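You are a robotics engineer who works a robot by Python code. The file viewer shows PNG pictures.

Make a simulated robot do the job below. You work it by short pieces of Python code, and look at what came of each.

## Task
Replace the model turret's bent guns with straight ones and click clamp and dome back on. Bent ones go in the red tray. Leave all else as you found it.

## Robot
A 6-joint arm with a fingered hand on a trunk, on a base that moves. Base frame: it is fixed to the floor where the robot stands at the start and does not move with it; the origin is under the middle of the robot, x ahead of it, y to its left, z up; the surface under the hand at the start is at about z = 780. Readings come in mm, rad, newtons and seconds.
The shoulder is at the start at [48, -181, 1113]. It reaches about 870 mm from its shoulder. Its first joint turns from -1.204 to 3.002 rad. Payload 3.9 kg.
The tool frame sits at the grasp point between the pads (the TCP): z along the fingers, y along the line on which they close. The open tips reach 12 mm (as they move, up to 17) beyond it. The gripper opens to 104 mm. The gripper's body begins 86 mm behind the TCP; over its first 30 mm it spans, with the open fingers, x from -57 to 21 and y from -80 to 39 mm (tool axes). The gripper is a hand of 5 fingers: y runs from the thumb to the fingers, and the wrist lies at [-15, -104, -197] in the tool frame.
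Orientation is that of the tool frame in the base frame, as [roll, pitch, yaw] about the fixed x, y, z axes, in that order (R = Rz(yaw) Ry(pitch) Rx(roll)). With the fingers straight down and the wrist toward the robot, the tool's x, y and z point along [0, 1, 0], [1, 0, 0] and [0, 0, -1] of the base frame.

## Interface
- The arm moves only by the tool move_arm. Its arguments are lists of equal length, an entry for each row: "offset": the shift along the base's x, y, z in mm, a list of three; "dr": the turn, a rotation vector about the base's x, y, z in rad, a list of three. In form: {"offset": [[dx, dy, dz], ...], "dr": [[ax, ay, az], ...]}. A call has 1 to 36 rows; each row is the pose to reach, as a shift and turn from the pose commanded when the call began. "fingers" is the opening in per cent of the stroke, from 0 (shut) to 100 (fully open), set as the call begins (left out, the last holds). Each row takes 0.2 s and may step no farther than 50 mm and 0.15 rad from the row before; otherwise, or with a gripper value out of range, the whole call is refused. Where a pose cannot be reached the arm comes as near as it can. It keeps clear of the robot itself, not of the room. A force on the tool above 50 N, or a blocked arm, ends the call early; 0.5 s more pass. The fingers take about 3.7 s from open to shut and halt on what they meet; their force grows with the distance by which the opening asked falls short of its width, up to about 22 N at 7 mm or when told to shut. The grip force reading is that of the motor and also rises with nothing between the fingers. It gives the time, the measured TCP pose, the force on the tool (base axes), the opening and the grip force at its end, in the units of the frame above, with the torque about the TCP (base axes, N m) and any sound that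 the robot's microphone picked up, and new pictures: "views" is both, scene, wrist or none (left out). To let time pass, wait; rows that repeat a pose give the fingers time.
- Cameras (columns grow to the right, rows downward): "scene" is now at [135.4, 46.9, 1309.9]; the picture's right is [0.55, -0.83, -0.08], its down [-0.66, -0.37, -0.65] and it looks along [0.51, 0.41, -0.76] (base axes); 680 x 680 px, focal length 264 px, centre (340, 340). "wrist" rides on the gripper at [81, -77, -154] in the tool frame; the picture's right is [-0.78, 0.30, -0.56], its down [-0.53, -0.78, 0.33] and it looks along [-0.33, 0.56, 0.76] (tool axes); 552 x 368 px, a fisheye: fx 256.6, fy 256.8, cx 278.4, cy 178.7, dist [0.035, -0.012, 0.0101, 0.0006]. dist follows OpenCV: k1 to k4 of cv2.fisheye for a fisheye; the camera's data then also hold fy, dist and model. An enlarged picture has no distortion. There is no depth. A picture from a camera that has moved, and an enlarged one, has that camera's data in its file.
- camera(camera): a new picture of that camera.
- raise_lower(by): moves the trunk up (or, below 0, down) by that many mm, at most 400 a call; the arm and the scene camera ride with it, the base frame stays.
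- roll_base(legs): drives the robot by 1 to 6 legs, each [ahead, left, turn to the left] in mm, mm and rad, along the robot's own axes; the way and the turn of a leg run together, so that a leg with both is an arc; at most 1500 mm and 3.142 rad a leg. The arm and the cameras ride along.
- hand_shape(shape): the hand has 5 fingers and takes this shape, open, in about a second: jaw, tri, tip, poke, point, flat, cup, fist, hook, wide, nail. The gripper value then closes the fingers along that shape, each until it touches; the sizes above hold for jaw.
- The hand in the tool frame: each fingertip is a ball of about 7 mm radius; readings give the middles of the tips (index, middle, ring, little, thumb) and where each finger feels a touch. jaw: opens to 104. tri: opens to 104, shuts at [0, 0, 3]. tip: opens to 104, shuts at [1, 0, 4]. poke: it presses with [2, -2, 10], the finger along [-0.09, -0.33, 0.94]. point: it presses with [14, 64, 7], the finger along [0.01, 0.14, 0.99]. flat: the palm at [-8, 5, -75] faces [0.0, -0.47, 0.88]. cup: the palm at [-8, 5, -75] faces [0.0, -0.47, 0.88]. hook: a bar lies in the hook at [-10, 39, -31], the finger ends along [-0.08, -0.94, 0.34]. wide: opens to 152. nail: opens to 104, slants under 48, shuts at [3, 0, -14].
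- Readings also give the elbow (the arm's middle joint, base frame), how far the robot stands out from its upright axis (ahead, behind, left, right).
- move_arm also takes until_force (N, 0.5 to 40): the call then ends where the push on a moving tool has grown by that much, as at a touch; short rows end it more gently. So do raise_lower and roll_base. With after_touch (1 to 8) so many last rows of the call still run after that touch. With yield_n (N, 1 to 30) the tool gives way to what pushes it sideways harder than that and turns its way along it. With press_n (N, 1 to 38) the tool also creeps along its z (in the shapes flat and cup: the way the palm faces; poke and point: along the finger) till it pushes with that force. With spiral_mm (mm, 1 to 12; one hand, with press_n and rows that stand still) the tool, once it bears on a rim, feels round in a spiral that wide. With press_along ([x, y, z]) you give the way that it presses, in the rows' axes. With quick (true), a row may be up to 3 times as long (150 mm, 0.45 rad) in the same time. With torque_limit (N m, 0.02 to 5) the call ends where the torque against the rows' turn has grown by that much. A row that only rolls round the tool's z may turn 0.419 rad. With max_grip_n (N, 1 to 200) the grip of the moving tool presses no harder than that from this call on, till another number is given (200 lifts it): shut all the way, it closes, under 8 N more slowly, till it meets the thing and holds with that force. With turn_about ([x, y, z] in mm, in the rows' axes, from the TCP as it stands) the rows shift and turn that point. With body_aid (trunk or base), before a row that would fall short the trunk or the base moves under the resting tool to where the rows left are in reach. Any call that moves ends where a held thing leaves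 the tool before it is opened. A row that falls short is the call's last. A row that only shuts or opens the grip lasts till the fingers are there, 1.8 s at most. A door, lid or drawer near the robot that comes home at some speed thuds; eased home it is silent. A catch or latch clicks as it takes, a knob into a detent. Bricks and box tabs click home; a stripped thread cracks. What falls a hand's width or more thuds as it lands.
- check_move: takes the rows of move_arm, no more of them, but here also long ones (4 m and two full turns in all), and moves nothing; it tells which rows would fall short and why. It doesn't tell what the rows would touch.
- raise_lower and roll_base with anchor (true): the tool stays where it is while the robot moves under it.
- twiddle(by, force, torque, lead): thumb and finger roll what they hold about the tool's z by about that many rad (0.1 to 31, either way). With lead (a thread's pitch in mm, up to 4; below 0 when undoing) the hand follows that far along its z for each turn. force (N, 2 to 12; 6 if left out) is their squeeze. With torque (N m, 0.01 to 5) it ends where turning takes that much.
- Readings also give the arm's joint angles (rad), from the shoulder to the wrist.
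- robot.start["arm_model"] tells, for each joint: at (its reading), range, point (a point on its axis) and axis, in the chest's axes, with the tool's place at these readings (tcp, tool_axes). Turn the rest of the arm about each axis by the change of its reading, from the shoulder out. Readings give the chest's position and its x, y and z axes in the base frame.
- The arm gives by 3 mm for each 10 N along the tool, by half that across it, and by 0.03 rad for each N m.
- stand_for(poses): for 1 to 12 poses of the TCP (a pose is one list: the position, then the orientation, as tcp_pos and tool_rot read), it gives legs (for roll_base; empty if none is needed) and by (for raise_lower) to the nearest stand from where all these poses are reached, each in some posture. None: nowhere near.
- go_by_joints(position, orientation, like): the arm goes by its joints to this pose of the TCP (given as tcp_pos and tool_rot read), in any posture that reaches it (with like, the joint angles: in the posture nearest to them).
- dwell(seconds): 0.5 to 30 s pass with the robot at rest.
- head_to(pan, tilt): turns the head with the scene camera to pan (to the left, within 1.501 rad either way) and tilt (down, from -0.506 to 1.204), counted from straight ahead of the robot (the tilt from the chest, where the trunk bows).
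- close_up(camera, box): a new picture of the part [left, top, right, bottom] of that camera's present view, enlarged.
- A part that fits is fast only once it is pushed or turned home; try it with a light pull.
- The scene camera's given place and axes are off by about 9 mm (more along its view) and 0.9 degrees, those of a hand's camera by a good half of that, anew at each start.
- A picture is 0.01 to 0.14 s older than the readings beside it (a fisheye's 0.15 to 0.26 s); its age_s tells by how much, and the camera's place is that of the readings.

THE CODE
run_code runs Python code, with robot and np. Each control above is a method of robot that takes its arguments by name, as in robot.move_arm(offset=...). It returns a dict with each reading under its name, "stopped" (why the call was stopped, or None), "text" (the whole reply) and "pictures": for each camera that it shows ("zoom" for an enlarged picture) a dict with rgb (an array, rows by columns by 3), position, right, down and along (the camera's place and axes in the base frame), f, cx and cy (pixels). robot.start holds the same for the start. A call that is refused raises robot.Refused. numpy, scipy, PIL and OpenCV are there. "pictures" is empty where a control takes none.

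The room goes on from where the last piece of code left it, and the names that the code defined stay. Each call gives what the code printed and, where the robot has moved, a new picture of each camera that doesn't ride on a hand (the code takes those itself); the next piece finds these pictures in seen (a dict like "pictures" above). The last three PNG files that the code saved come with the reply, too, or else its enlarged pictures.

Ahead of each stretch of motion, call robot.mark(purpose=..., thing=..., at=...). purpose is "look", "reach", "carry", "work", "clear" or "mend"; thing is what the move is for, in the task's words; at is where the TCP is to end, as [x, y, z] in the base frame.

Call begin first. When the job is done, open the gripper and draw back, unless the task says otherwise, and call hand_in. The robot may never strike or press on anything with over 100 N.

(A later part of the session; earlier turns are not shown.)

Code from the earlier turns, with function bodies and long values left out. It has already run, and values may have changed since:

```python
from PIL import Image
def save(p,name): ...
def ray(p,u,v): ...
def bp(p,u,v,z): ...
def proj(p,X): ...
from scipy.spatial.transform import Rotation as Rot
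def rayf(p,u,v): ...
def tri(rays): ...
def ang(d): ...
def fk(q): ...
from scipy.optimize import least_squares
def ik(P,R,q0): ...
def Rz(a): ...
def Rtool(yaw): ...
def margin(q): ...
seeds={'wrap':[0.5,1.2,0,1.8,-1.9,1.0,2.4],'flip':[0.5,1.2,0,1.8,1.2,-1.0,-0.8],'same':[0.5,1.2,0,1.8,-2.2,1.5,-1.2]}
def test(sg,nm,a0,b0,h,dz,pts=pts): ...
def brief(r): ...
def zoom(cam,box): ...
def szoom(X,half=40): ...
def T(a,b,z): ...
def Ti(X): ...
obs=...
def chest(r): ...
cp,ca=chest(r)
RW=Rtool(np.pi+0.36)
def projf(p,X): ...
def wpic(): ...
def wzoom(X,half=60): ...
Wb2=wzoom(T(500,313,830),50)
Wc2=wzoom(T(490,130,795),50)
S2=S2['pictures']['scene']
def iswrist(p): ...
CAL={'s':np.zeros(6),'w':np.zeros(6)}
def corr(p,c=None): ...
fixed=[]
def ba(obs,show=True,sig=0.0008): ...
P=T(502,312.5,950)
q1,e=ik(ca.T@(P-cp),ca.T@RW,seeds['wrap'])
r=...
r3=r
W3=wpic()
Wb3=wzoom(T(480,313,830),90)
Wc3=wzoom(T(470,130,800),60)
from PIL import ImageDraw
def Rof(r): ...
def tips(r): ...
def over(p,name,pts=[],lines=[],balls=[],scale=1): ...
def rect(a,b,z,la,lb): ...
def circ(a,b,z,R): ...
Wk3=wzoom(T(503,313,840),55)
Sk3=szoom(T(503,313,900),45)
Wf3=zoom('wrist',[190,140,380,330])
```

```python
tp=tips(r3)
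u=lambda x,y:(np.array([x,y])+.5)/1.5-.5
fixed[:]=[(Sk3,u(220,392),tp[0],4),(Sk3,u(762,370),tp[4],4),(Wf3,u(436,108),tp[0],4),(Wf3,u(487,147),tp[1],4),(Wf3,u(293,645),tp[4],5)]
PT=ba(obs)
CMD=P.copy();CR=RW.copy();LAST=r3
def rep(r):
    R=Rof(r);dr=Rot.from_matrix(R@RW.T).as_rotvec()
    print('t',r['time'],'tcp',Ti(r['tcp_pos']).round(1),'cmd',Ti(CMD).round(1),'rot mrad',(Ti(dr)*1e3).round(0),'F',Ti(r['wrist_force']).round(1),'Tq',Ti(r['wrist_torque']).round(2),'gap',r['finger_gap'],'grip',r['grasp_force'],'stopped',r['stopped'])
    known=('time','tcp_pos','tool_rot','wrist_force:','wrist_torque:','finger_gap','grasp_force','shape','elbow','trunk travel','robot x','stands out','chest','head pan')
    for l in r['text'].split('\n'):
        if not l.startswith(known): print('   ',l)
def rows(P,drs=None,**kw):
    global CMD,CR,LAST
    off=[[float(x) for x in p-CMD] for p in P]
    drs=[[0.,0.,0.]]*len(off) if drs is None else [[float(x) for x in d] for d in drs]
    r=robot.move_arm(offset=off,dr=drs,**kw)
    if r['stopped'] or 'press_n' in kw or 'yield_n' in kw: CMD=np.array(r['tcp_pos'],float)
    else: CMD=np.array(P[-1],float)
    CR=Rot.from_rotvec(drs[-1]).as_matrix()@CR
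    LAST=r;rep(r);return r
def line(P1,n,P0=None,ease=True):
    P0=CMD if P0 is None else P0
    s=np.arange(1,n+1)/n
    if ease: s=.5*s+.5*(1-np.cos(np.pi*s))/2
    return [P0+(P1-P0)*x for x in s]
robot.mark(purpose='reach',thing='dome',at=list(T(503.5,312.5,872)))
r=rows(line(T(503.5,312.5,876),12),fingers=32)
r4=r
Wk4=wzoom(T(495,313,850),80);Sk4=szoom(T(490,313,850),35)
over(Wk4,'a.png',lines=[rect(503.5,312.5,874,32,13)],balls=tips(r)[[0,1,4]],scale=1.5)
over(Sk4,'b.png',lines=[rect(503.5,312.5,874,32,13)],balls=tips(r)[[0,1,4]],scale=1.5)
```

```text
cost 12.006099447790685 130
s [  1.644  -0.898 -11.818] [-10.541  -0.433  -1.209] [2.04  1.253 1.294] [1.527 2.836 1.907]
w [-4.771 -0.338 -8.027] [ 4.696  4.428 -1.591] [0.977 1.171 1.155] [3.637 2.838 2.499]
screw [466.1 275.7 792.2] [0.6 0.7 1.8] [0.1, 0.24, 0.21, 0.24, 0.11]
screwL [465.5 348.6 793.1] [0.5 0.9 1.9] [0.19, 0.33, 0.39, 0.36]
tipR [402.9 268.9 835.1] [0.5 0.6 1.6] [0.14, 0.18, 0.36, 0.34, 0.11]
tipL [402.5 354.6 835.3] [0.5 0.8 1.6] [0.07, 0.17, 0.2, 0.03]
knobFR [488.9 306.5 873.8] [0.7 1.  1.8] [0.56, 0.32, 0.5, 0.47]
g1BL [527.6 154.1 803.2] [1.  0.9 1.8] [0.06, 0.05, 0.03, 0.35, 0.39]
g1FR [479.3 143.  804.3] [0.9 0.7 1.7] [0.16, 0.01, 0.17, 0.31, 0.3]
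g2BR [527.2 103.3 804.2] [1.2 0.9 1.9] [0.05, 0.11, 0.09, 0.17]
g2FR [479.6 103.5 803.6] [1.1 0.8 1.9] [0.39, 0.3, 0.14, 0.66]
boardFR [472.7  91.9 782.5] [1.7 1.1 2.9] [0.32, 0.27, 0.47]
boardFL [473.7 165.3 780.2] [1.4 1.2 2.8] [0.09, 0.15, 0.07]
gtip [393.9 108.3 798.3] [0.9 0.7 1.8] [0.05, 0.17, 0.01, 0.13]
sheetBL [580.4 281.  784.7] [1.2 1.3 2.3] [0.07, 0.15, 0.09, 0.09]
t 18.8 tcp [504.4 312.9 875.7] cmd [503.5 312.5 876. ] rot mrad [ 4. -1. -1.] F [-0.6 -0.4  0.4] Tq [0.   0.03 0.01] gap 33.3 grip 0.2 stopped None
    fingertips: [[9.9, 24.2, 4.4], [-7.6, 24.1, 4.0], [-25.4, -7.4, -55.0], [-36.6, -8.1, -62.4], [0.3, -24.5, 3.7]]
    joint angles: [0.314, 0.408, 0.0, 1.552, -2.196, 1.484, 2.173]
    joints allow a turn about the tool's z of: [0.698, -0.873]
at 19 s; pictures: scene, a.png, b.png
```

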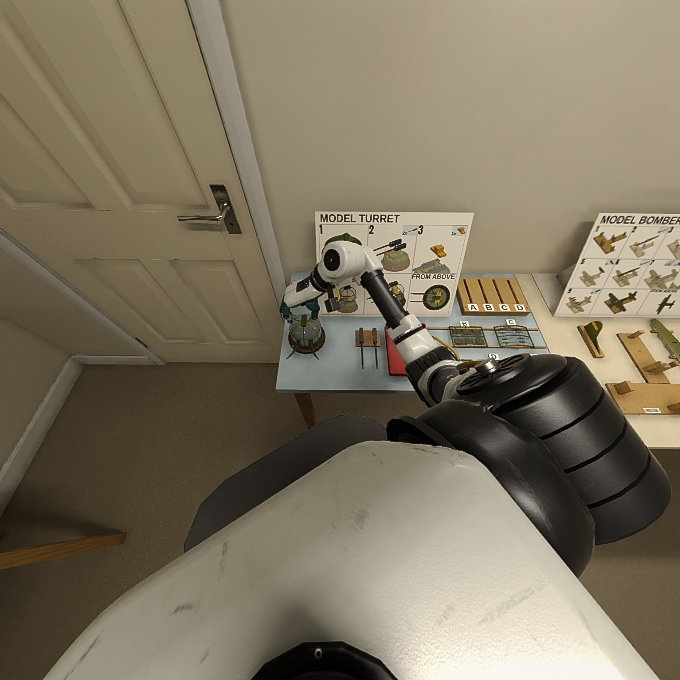

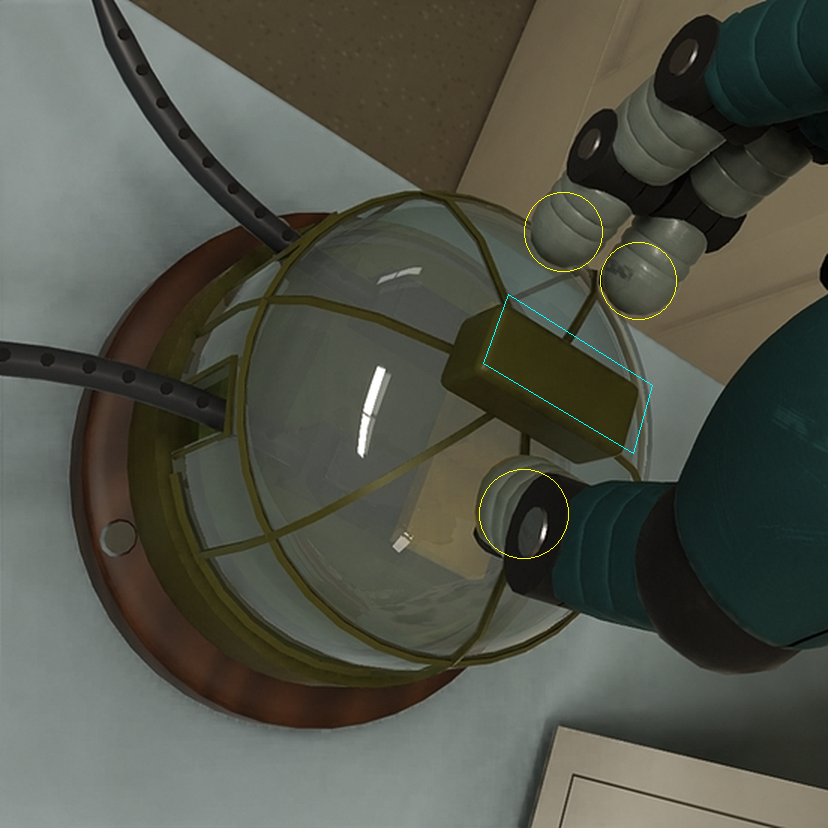

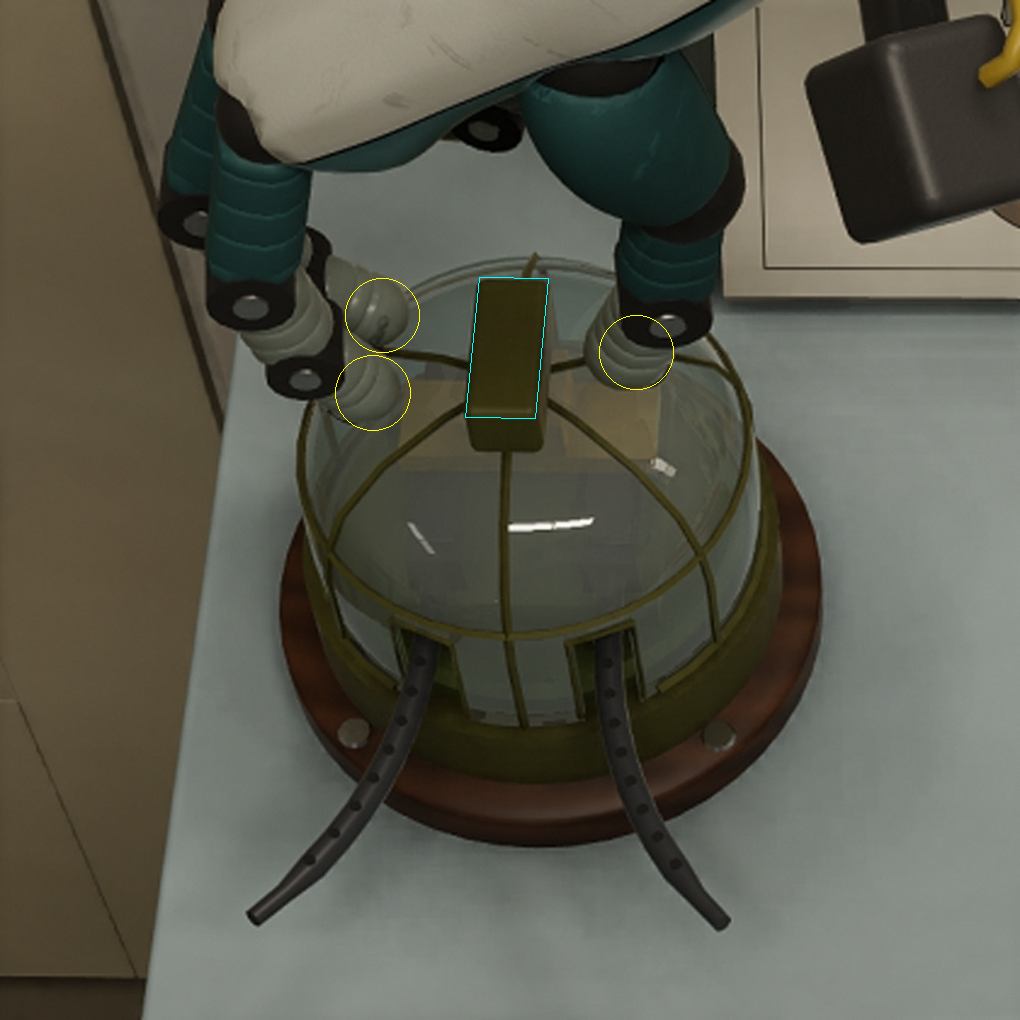

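```python
obs['screw']+= [(Wk4,u(118,537)),(Sk4,u(719,737))];obs['screwL']+=[(Sk4,u(354,733))]
obs['tipR']+=[(Sk4,u(724,926))];obs['tipL']+=[(Sk4,u(253,919))]
del obs['knobFR']
obs['ribF']=[(Wk4,u(268,300)),(Wk3,u(250,246)),(Sk4,u(507,635))]
obs['ribR']=[(Wk4,u(272,539)),(Wk3,u(249,515)),(Sk4,u(701,556))]
obs['kFL']=[(Wk4,u(497,303)),(Wk3,u(508,254)),(Sk4,u(465,413))]
obs['kBL']=[(Wk4,u(641,388)),(Wk3,u(678,346)),(Sk4,u(479,278))]
obs['kBR']=[(Wk4,u(624,455)),(Wk3,u(648,425)),(Sk4,u(551,278))]
obs['kFR']=[(Wk4,u(477,370)),(Wk3,u(472,337)),(Sk4,u(538,414))]
obs['kFRlow']=[(Wk4,u(440,383)),(Wk3,u(443,342)),(Sk4,u(543,452))]
tp=tips(r4)
fixed+=[(Wk4,u(566,230),tp[0],4),(Wk4,u(640,278),tp[1],4),(Sk4,u(369,391),tp[0],4),(Sk4,u(378,314),tp[1],4)]
PT=ba(obs)
```

```text
cost 36.67189927322592 182
s [  0.574   0.628 -12.712] [-9.986  1.392 -0.623] [1.871 1.209 1.119] [1.522 2.519 1.705]
w [-3.944 -1.813 -8.375] [-1.596  2.617  1.939] [0.627 0.785 0.953] [2.646 1.978 2.227]
screw [465.7 275.4 790.9] [0.5 0.6 1.5] [0.28, 0.27, 0.29, 0.1, 0.23, 0.55, 0.11]
screwL [465.5 349.  791.2] [0.5 0.7 1.6] [0.36, 0.35, 0.36, 0.18, 0.03]
tipR [402.3 269.2 833.5] [0.4 0.5 1.2] [0.37, 0.37, 0.28, 0.3, 0.23, 0.45]
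tipL [402.3 355.3 833.5] [0.4 0.6 1.3] [0.22, 0.4, 0.46, 0.5, 0.15]
g1BL [526.1 153.3 803.9] [0.9 0.7 1.5] [0.3, 0.17, 0.25, 0.51, 1.01]
g1FR [477.9 142.4 804.6] [0.8 0.6 1.4] [0.1, 0.07, 0.31, 0.49, 0.88]
g2BR [525.3 102.8 804.8] [1.1 0.7 1.7] [0.11, 0.2, 0.21, 0.23]
g2FR [477.8 103.1 804.1] [1.  0.6 1.6] [0.37, 0.36, 0.14, 0.74]
boardFR [471.3  91.5 782.4] [1.6 1.  2.8] [0.23, 0.24, 0.43]
boardFL [472.5 164.8 780. ] [1.4 1.1 2.6] [0.16, 0.22, 0.09]
gtip [392.2 108.1 798.6] [0.8 0.6 1.5] [0.08, 0.03, 0.11, 0.13]
sheetBL [579.3 280.3 784.6] [1.1 1.1 2.1] [0.23, 0.2, 0.26, 0.26]
ribF [459.4 312.1 839.8] [0.5 0.8 1.9] [0.54, 0.53, 0.39]
ribR [478.7 276.6 838.3] [0.7 0.7 2.2] [0.44, 0.31, 0.2]
kFL [489.  320.1 869.2] [0.6 1.  2. ] [0.93, 0.54, 0.56]
kBL [521.4 320.6 868.9] [0.8 1.2 2. ] [0.51, 0.63, 0.34]
kBR [520.4 306.6 871. ] [0.9 1.1 2. ] [0.37, 0.6, 0.4]
kFR [488.3 305.8 872. ] [0.6 0.9 1.8] [0.24, 0.2, 0.09]
kFRlow [488.8 306.8 858.3] [0.6 1.  2. ] [0.35, 0.67, 0.34]
at 19 s; pictures: none, as the robot has not moved
```

```python
r=rows(line(T(503.8,312.3,870),2))
r=rows([CMD],fingers=0)
r5=r;DOME_CMD=CMD.copy()
Wk5=wzoom(T(495,313,850),80);Sk5=szoom(T(490,313,850),35)
over(Wk5,'a.png',scale=1.5)
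over(Sk5,'b.png',scale=1.5)
```

```text
t 19.4 tcp [504.  312.7 870.1] cmd [503.8 312.3 870. ] rot mrad [ 5. -2. -1.] F [ 0.2 -0.5  0.6] Tq [ 0.   -0.02  0.02] gap 33.3 grip 0.1 stopped None
    fingertips: [[9.9, 24.2, 4.4], [-7.6, 24.1, 4.0], [-25.4, -7.4, -55.0], [-36.6, -8.1, -62.4], [0.3, -24.5, 3.7]]
    touch: [-, -, -, -, [1.2, -21.8, 8.7]]
    joint angles: [0.305, 0.408, 0.0, 1.543, -2.196, 1.47, 2.161]
    joints allow a turn about the tool's z of: [0.698, -0.873]
t 22.1 tcp [504.5 314.9 875.3] cmd [503.8 312.3 870. ] rot mrad [16. -4. -1.] F [2.3 6.3 7.7] Tq [0.11 0.07 0.05] gap 8.4 grip 22.2 stopped None
    mean force: [-0.32, 3.69, 5.74]
    fingertips: [[9.0, 6.8, 3.0], [-14.2, 6.8, 3.4], [-25.3, -6.8, -59.8], [-36.1, -8.3, -66.7], [0.1, -16.4, 3.1]]
    touch: [[8.8, 5.2, 7.3], [-13.5, 3.0, 3.4], -, -, [0.1, -12.4, 5.6]]
    joint angles: [0.312, 0.408, 0.0, 1.543, -2.185, 1.47, 2.162]
    joints allow a turn about the tool's z of: [0.698, -0.873]
at 22 s; pictures: scene, a.png, b.png
```

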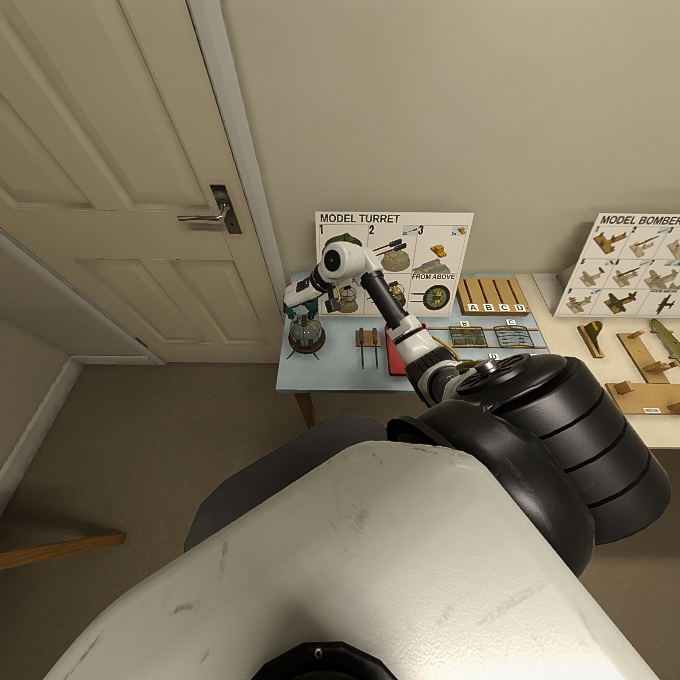

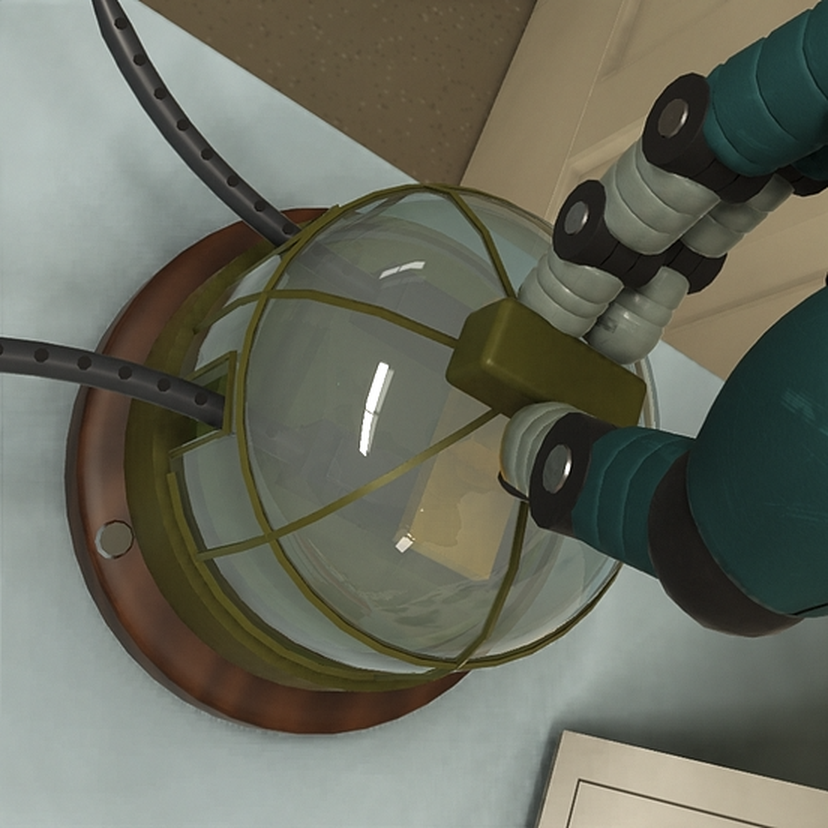

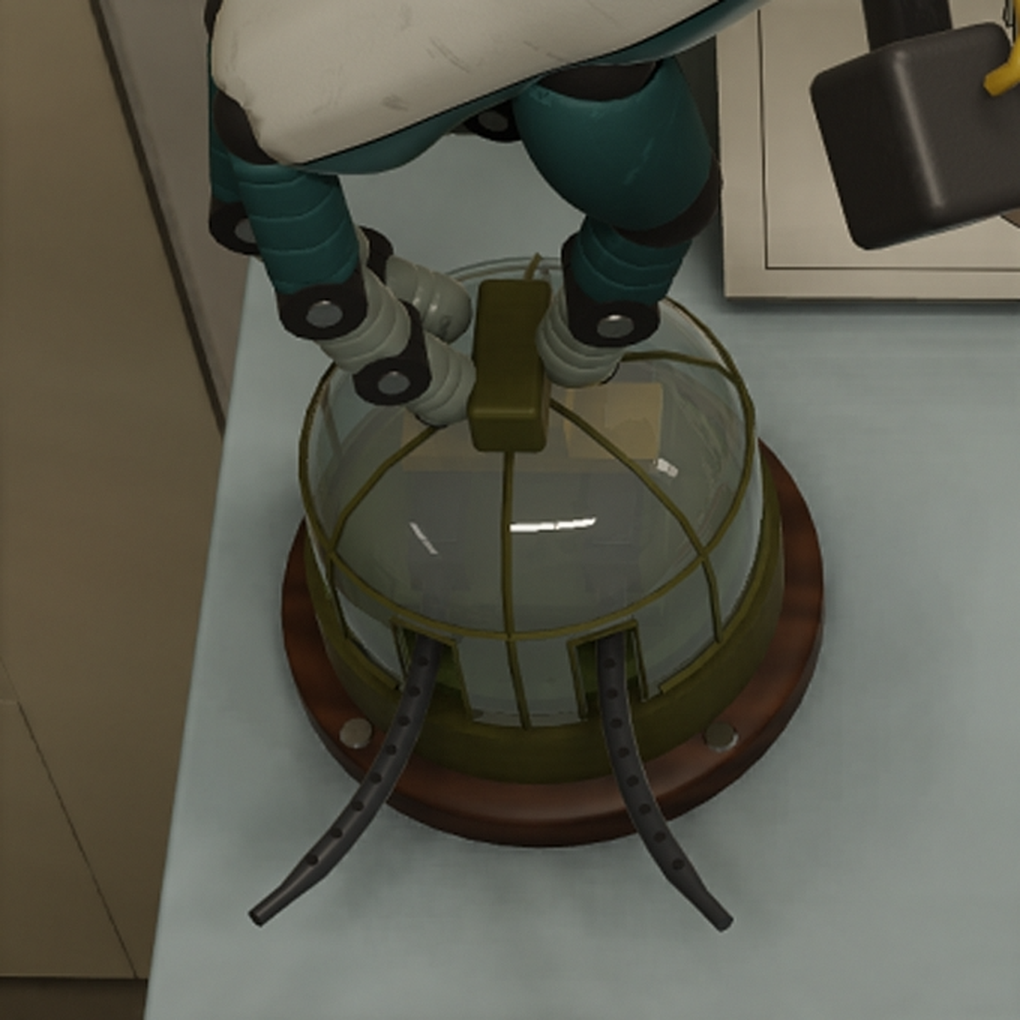

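```python
robot.mark(purpose='work',thing='dome',at=list(T(504,315,890)))
P=line(T(504,315,876),2,ease=False);P+=line(T(504,315,890),7,P0=P[-1],ease=False)
r=rows(P)
r6=r
Wk6=wzoom(T(495,313,862),80);Sk6=szoom(T(490,313,850),35)
over(Wk6,'a.png',scale=1.5)
over(Sk6,'b.png',scale=1.5)
```

```text
t 24.2 tcp [504.3 315.1 889.7] cmd [504. 315. 890.] rot mrad [ 1.  2. -2.] F [ 0.6 -0.1 -0.2] Tq [ 0.02  0.   -0.02] gap 7.3 grip 15.6 stopped None
    fingertips: [[9.0, 6.8, 3.0], [-8.9, 7.6, 4.2], [-24.7, -4.2, -66.0], [-37.2, -4.7, -71.3], [0.1, -16.4, 3.1]]
    touch: [[9.1, 3.0, 3.7], [-8.7, 4.9, 4.7], -, -, [-0.8, -12.8, 3.4]]
    joint angles: [0.335, 0.41, 0.0, 1.567, -2.194, 1.515, 2.199]
    joints allow a turn about the tool's z of: [0.698, -0.873]
    heard: pop
at 24 s; pictures: scene, a.png, b.png
```

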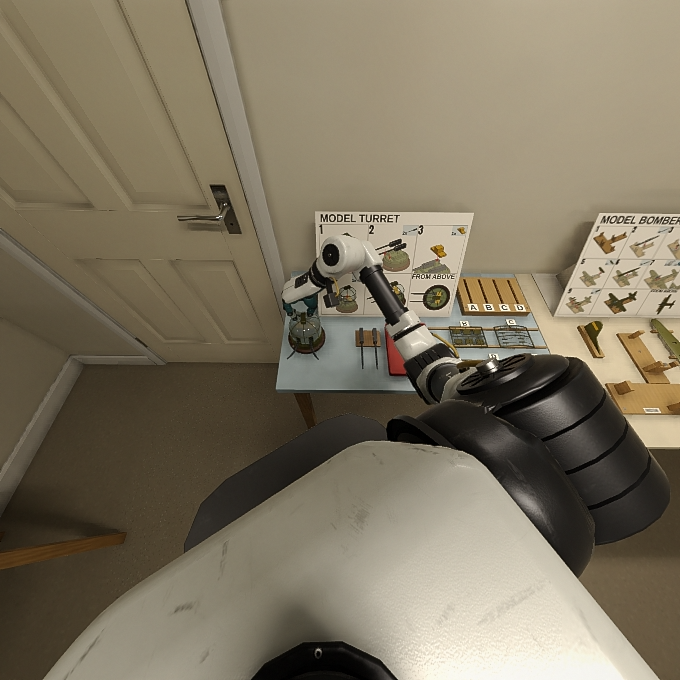

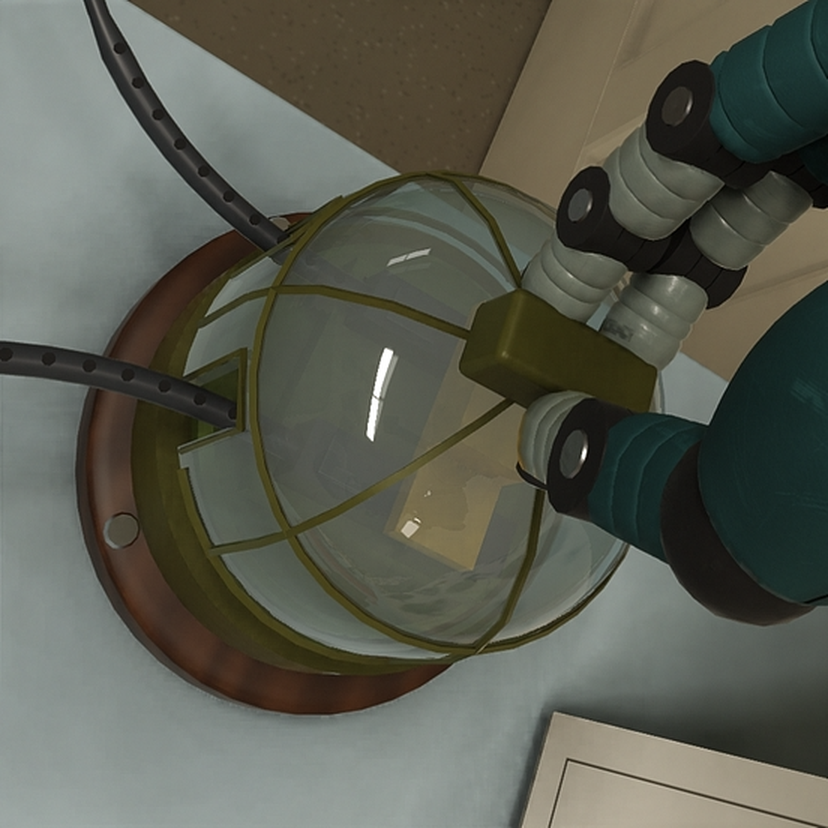

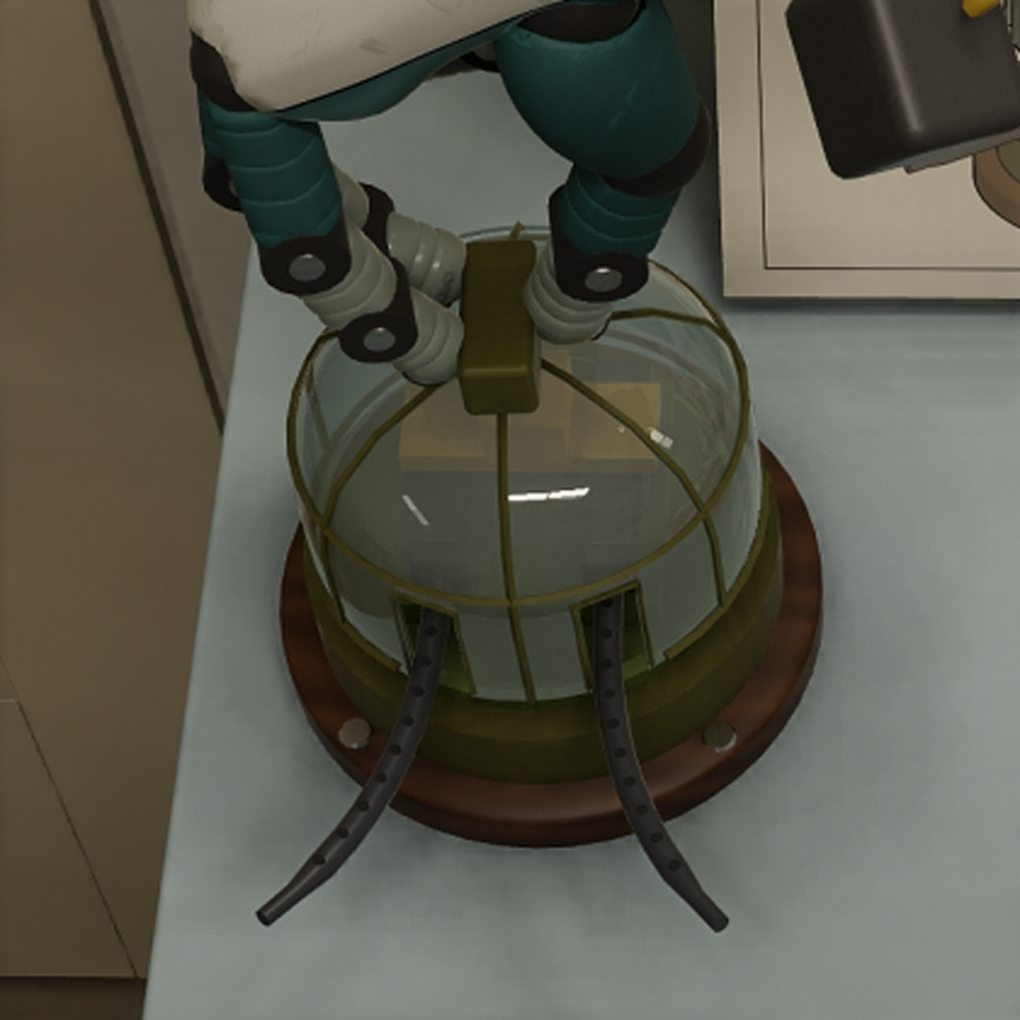

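```python
Sp=szoom(T(450,230,790),55)
over(Sp,'a.png',lines=[circ(394,208,780,46),rect(515,205,780,20,53),circ(504,311,791,58)],scale=1.5)
c=corr(S2)
for q in [(276,389),(400,389),(385,323),(387,376),(433,376),(426,324)]: print(Ti(bp(c,*q,780)),Ti(bp(c,*q,800)))
```

```text
[337.679 384.307 780.   ] [330.279 379.344 800.   ]
[341.57   46.114 780.   ] [334.057  51.017 800.   ]
[560.146  69.72  780.   ] [546.256  73.935 800.   ]
[379.492  78.504 780.   ] [370.873  82.463 800.   ]
[381.048 -51.067 780.   ] [372.383 -43.328 800.   ]
[558.174 -59.68  780.   ] [544.341 -51.689 800.   ]
at 24 s; pictures: a.png
```

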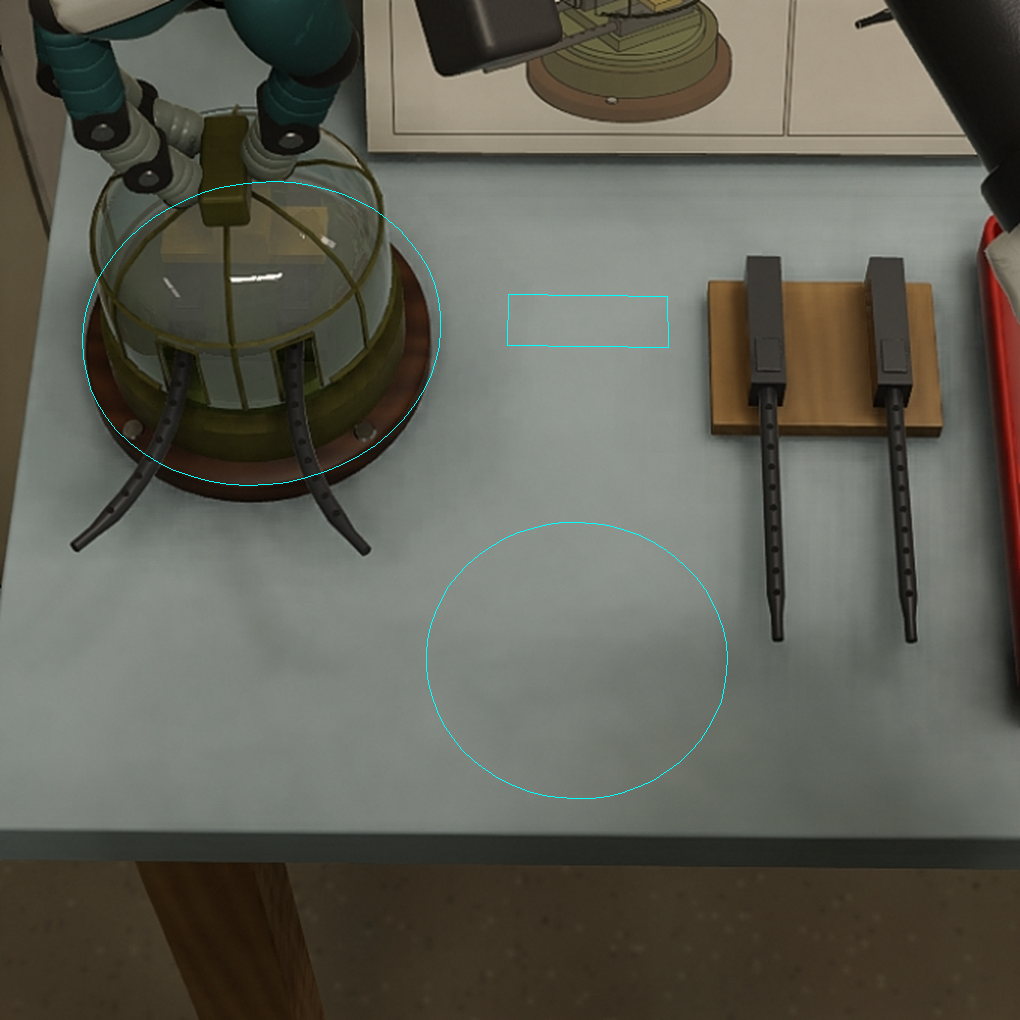

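```python
def path(vias,step=28,rad=25,first=8,last=6):
    V=[CMD.copy()]+[np.array(v,float) for v in vias];D=[V[0]]
    for i in range(1,len(V)-1):
        d0,d1=V[i]-V[i-1],V[i+1]-V[i];l0,l1=np.linalg.norm(d0),np.linalg.norm(d1);k=min(rad,l0/2,l1/2)
        p0,p2=V[i]-d0/l0*k,V[i]+d1/l1*k
        D+=[(1-t)**2*p0+2*t*(1-t)*V[i]+t*t*p2 for t in np.linspace(0,1,12)]
    D.append(V[-1]);D=np.array(D);s=np.r_[0,np.cumsum(np.linalg.norm(np.diff(D,axis=0),axis=1))];L=s[-1]
    n=1
    while True:
        st=np.array([min(step,first+7*i,last+6*(n-1-i)) for i in range(n)],float)
        if st.sum()>=L:break
        n+=1
    ss=np.cumsum(st)*L/st.sum()
    return [np.array([np.interp(x,s,D[:,k]) for k in range(3)]) for x in ss]
def chk(P): print(robot.check_move(offset=[[float(x) for x in p-CMD] for p in P],dr=[[0,0,0]]*len(P))['text'].split('\n')[0],len(P))
P=path([T(504,315,945),T(398,214,945),T(398,214,854)],rad=18);chk(P)
robot.mark(purpose='carry',thing='dome',at=list(T(398,214,843)))
r=rows(P)
r=rows(line(T(398,214,834),10,ease=False),until_force=3)
r7=r
Wk7=wzoom(T(390,212,815),80);Sk7=szoom(T(450,260,800),50)
over(Wk7,'a.png',scale=1.5)
over(Sk7,'b.png',scale=1.5)
St7=szoom(T(495,312,820),30);over(St7,'c.png',scale=1.5)
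```

```text
every row is in reach 14
t 25.2 tcp [499.8 310.  935.9] cmd [499.8 310.  935.9] rot mrad [ 1.  0. -2.] F [-0.7  0.4  0.5] Tq [ 0.01 -0.01  0.02] gap 0.0 grip 8.7 stopped stopped in row 4: the held thing left the tool; the commanded pose is now the measured one
    fingertips: [[8.0, 2.9, 3.9], [-8.3, 3.3, 4.3], [-24.5, -7.4, -55.4], [-36.3, -9.6, -61.6], [0.1, -8.6, 3.0]]
    joint angles: [0.379, 0.45, 0.0, 1.66, -2.155, 1.602, 2.297]
    joints allow a turn about the tool's z of: [0.524, -0.698]
    stopped in row 4: the held thing left the tool; the commanded pose is now the measured one
t 33.2 tcp [399.6 215.4 834.1] cmd [398. 214. 834.] rot mrad [ 1.  0. -0.] F [-0.6  0.6 -0.8] Tq [-0.01 -0.01 -0.02] gap 0.0 grip 2.8 stopped None
    fingertips: [[8.9, 3.1, 4.0], [-8.5, 1.6, 3.3], [-24.6, -6.2, -60.4], [-36.3, -6.6, -67.0], [1.2, -5.9, 2.4]]
    joint angles: [-0.18, 0.702, 0.0, 1.876, -1.962, 1.18, 2.232]
    joints allow a turn about the tool's z of: [0.524, -1.047]
at 33 s; pictures: scene, a.png, b.png, c.png
```

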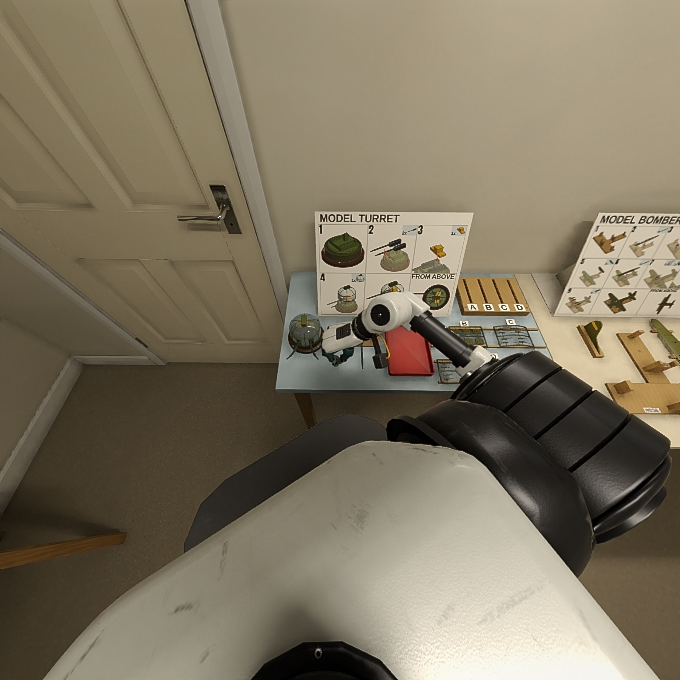

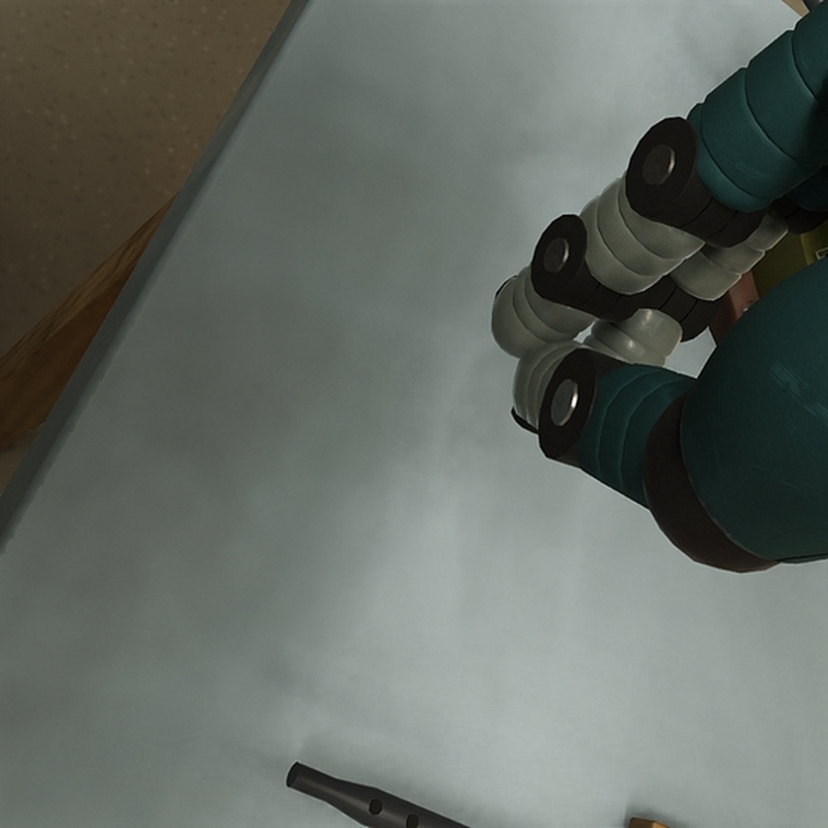

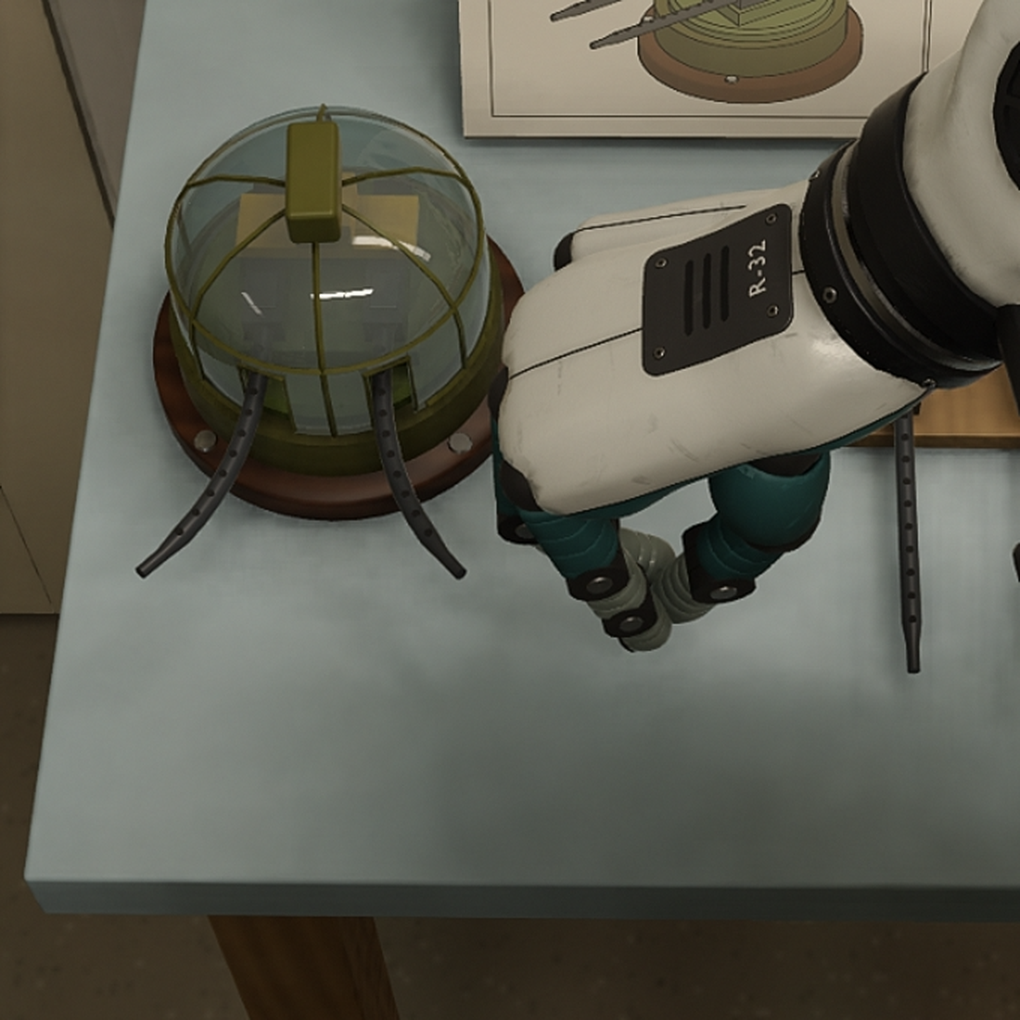

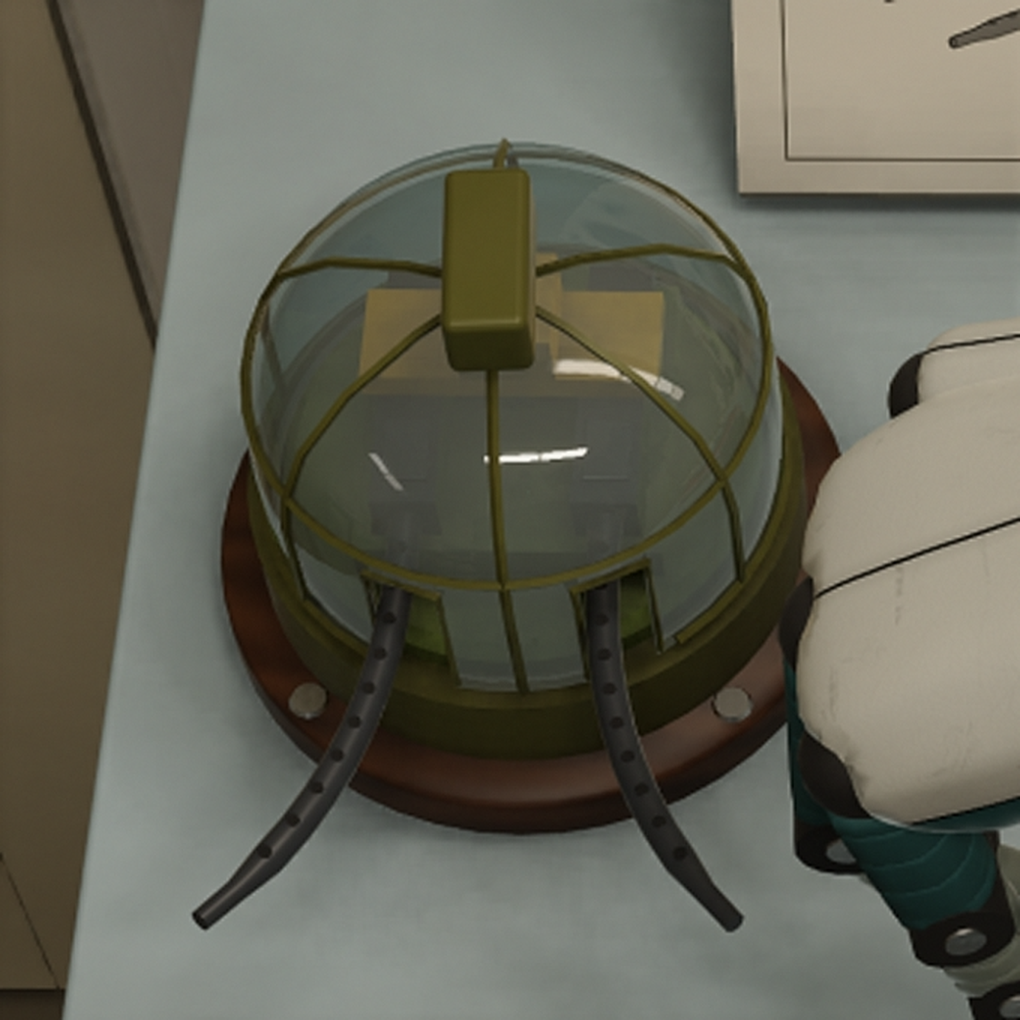

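```python
class Halt(Exception): pass
def go(P,**kw):
    r=rows(P,**kw)
    if r['stopped']: raise Halt(r['stopped'])
    return r
def t2(*o):
    X,e=tri([rayf(corr(p),*u(*q)) for p,q in zip(o[::2],o[1::2])]);return Ti(X).round(1),e
print('r4 tips',[Ti(x).round(1) for x in tips(r4)[[0,1,4]]])
print('r4 icap',t2(Wk4,(592,146),Sk4,(306,380)),'icap2',t2(Wk4,(684,56),Sk4,(251,307)),'tcap',t2(Wk4,(533,533),Sk4,(667,325)),'knob',t2(Wk4,(483,367),Sk4,(531,411)))
print('r5 tips',[Ti(x).round(1) for x in tips(r5)[[0,1,4]]])
print('r5 icap',t2(Wk5,(577,217),Sk5,(394,383)),'icap2',t2(Wk5,(673,118),Sk5,(323,313)),'tcap',t2(Wk5,(557,467),Sk5,(615,326)),'knob',t2(Wk5,(490,364),Sk5,(534,411)))
print('r6 tips',[Ti(x).round(1) for x in tips(r6)[[0,1,4]]])
print('r6 icap',t2(Wk6,(580,205),Sk6,(377,339)),'icap2',t2(Wk6,(678,104),Sk6,(306,267)),'tcap',t2(Wk6,(573,453),Sk6,(602,278)),'knob',t2(Wk6,(505,358),Sk6,(523,368)))
def crop(p,box,s):
    im=Image.fromarray(p['rgb'].astype(np.uint8)).crop(box);return im.resize((im.width*s,im.height*s),Image.LANCZOS)
im=Image.new('RGB',(1600,800));im.paste(crop(Wk5,(270,130,470,330),4),(0,0));im.paste(crop(Wk6,(275,123,475,323),4),(800,0));im.save('a.png')
im=Image.new('RGB',(1600,800));im.paste(crop(Sk5,(230,130,430,330),4),(0,0));im.paste(crop(Sk6,(225,102,425,302),4),(800,0));im.save('b.png')
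```

```text
r4 tips [array([494.5, 337.1, 871.4]), array([512. , 337. , 871.8]), array([504.1, 288.4, 871.9])]
r4 icap (array([487.9, 347.1, 883.9]), [0.49, 0.49]) icap2 (array([485.3, 352.5, 909.9]), [0.36, 0.36]) tcap (array([497.2, 280.9, 888.9]), [0.12, 0.12]) knob (array([489. , 306.9, 872. ]), [0.14, 0.14])
r5 tips [array([495.5, 321.7, 872.4]), array([518.7, 321.7, 872.1]), array([504.4, 298.5, 871.9])]
r5 icap (array([488.7, 331.8, 882.8]), [1.19, 1.19]) icap2 (array([486.8, 340.9, 907. ]), [1.08, 1.08]) tcap (array([498.2, 291. , 886.5]), [0.08, 0.08]) knob (array([489.2, 306.8, 871.6]), [0.07, 0.07])
r6 tips [array([495.3, 321.9, 886.7]), array([513.2, 322.7, 885.5]), array([504.2, 298.7, 886.6])]
r6 icap (array([487.1, 332.2, 898.6]), [0.85, 0.85]) icap2 (array([484.7, 340.9, 923.8]), [1.03, 1.03]) tcap (array([496.4, 291.7, 905.1]), [0.73, 0.73]) knob (array([489.7, 307.5, 886.3]), [0.82, 0.82])
at 33 s; pictures: a.png, b.png
```

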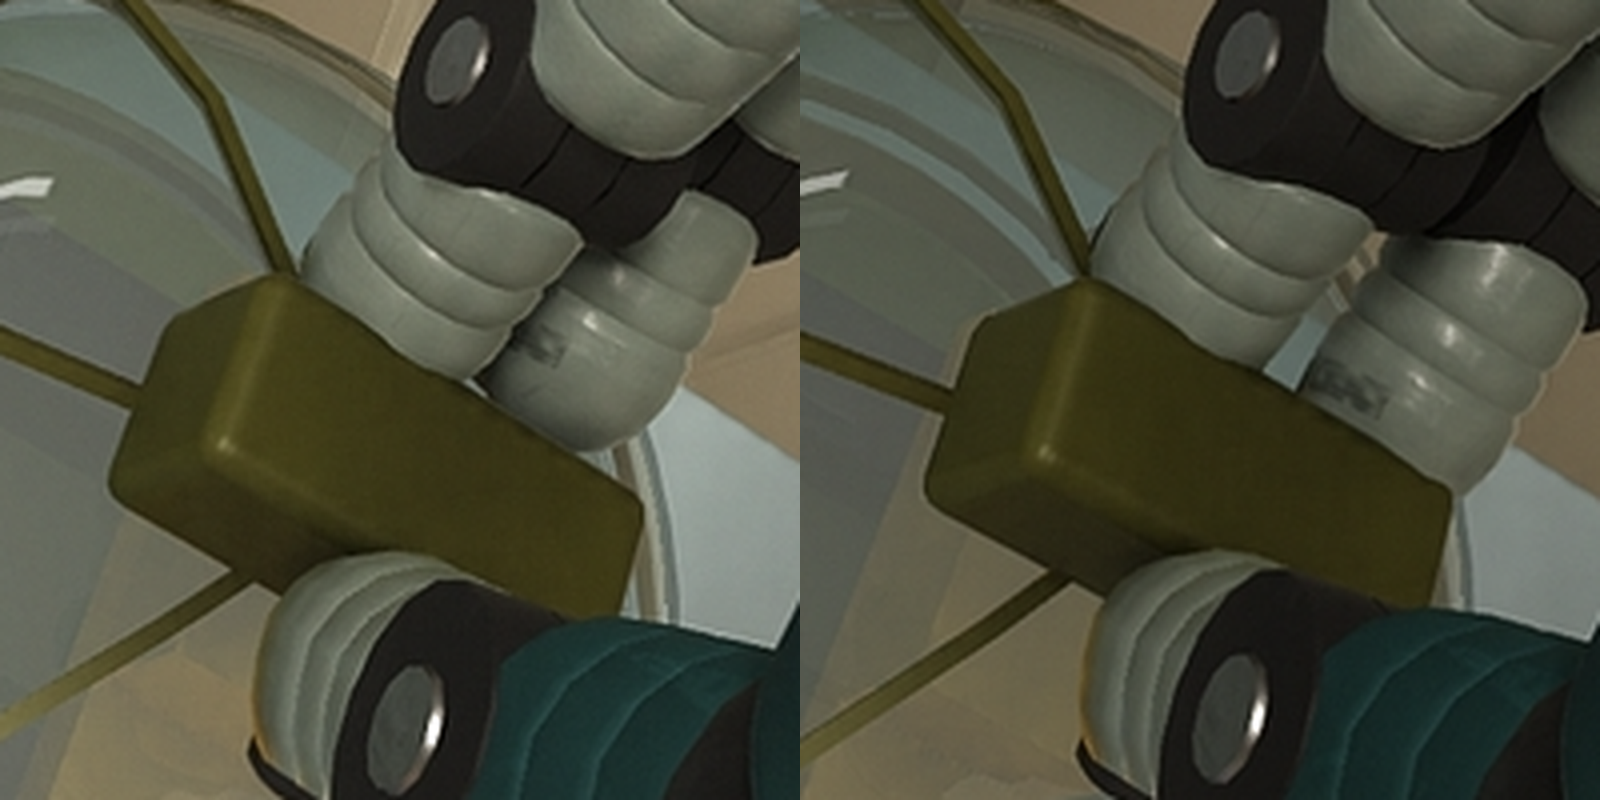

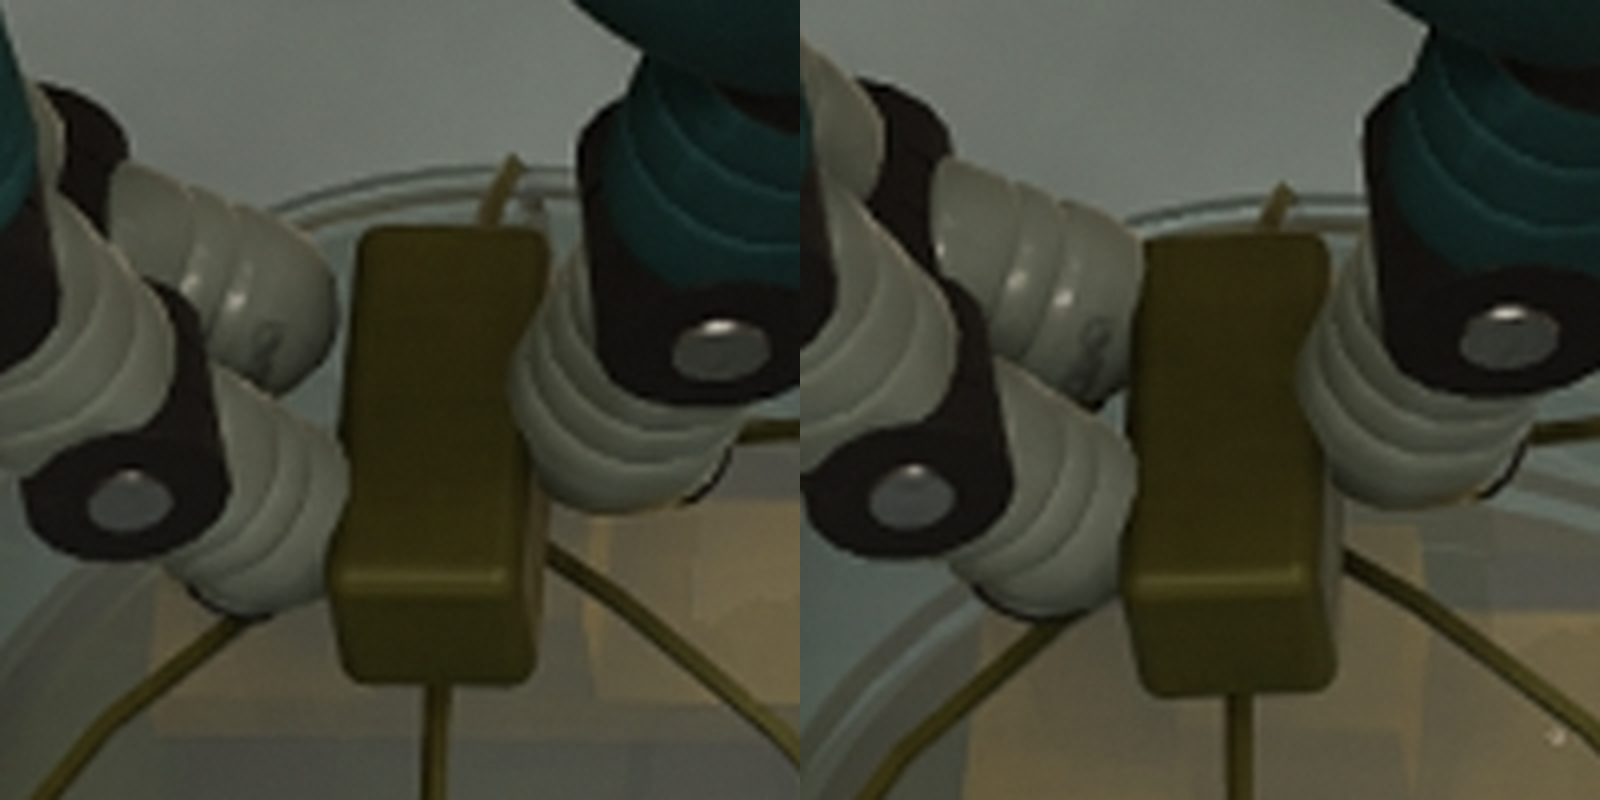

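```python
c=corr(St7)
for z in (872,876):
    k=np.array([Ti(bp(c,*u(*q),z)) for q in [(446,169),(529,169),(527,326),(441,326)]]);print(k.mean(0),ang(k[0]+k[1]-k[2]-k[3]))
robot.mark(purpose='mend',thing='dome',at=list(T(504,313,875)))
r=go(path([T(400,214,900),T(504,313,905),T(504,313,890)],rad=30),fingers=23)
r8=r
Wk8=wzoom(T(495,313,850),80);Sk8=szoom(T(490,313,850),35)
over(Wk8,'a.png',lines=[rect(504.5,313,872,32,14)],balls=tips(r)[[0,1,4]],scale=1.5)
over(Sk8,'b.png',lines=[rect(504.5,313,872,32,14)],balls=tips(r)[[0,1,4]],scale=1.5)
```

```text
[504.368 312.481 872.   ] 0.060947583498248574
[501.529 311.818 876.   ] 0.06094758349825
t 36.5 tcp [504.7 315.3 890.2] cmd [504. 313. 890.] rot mrad [ 1.  2. -2.] F [0.7 0.2 0.2] Tq [0.02 0.02 0.  ] gap 22.9 grip 0.1 stopped None
    fingertips: [[8.5, 19.9, 4.4], [-8.6, 18.8, 3.8], [-24.9, -7.7, -54.5], [-36.6, -7.8, -61.7], [0.1, -19.7, 3.7]]
    joint angles: [0.337, 0.414, 0.0, 1.567, -2.19, 1.517, 2.199]
    joints allow a turn about the tool's z of: [0.698, -0.873]
at 36 s; pictures: scene, a.png, b.png
```

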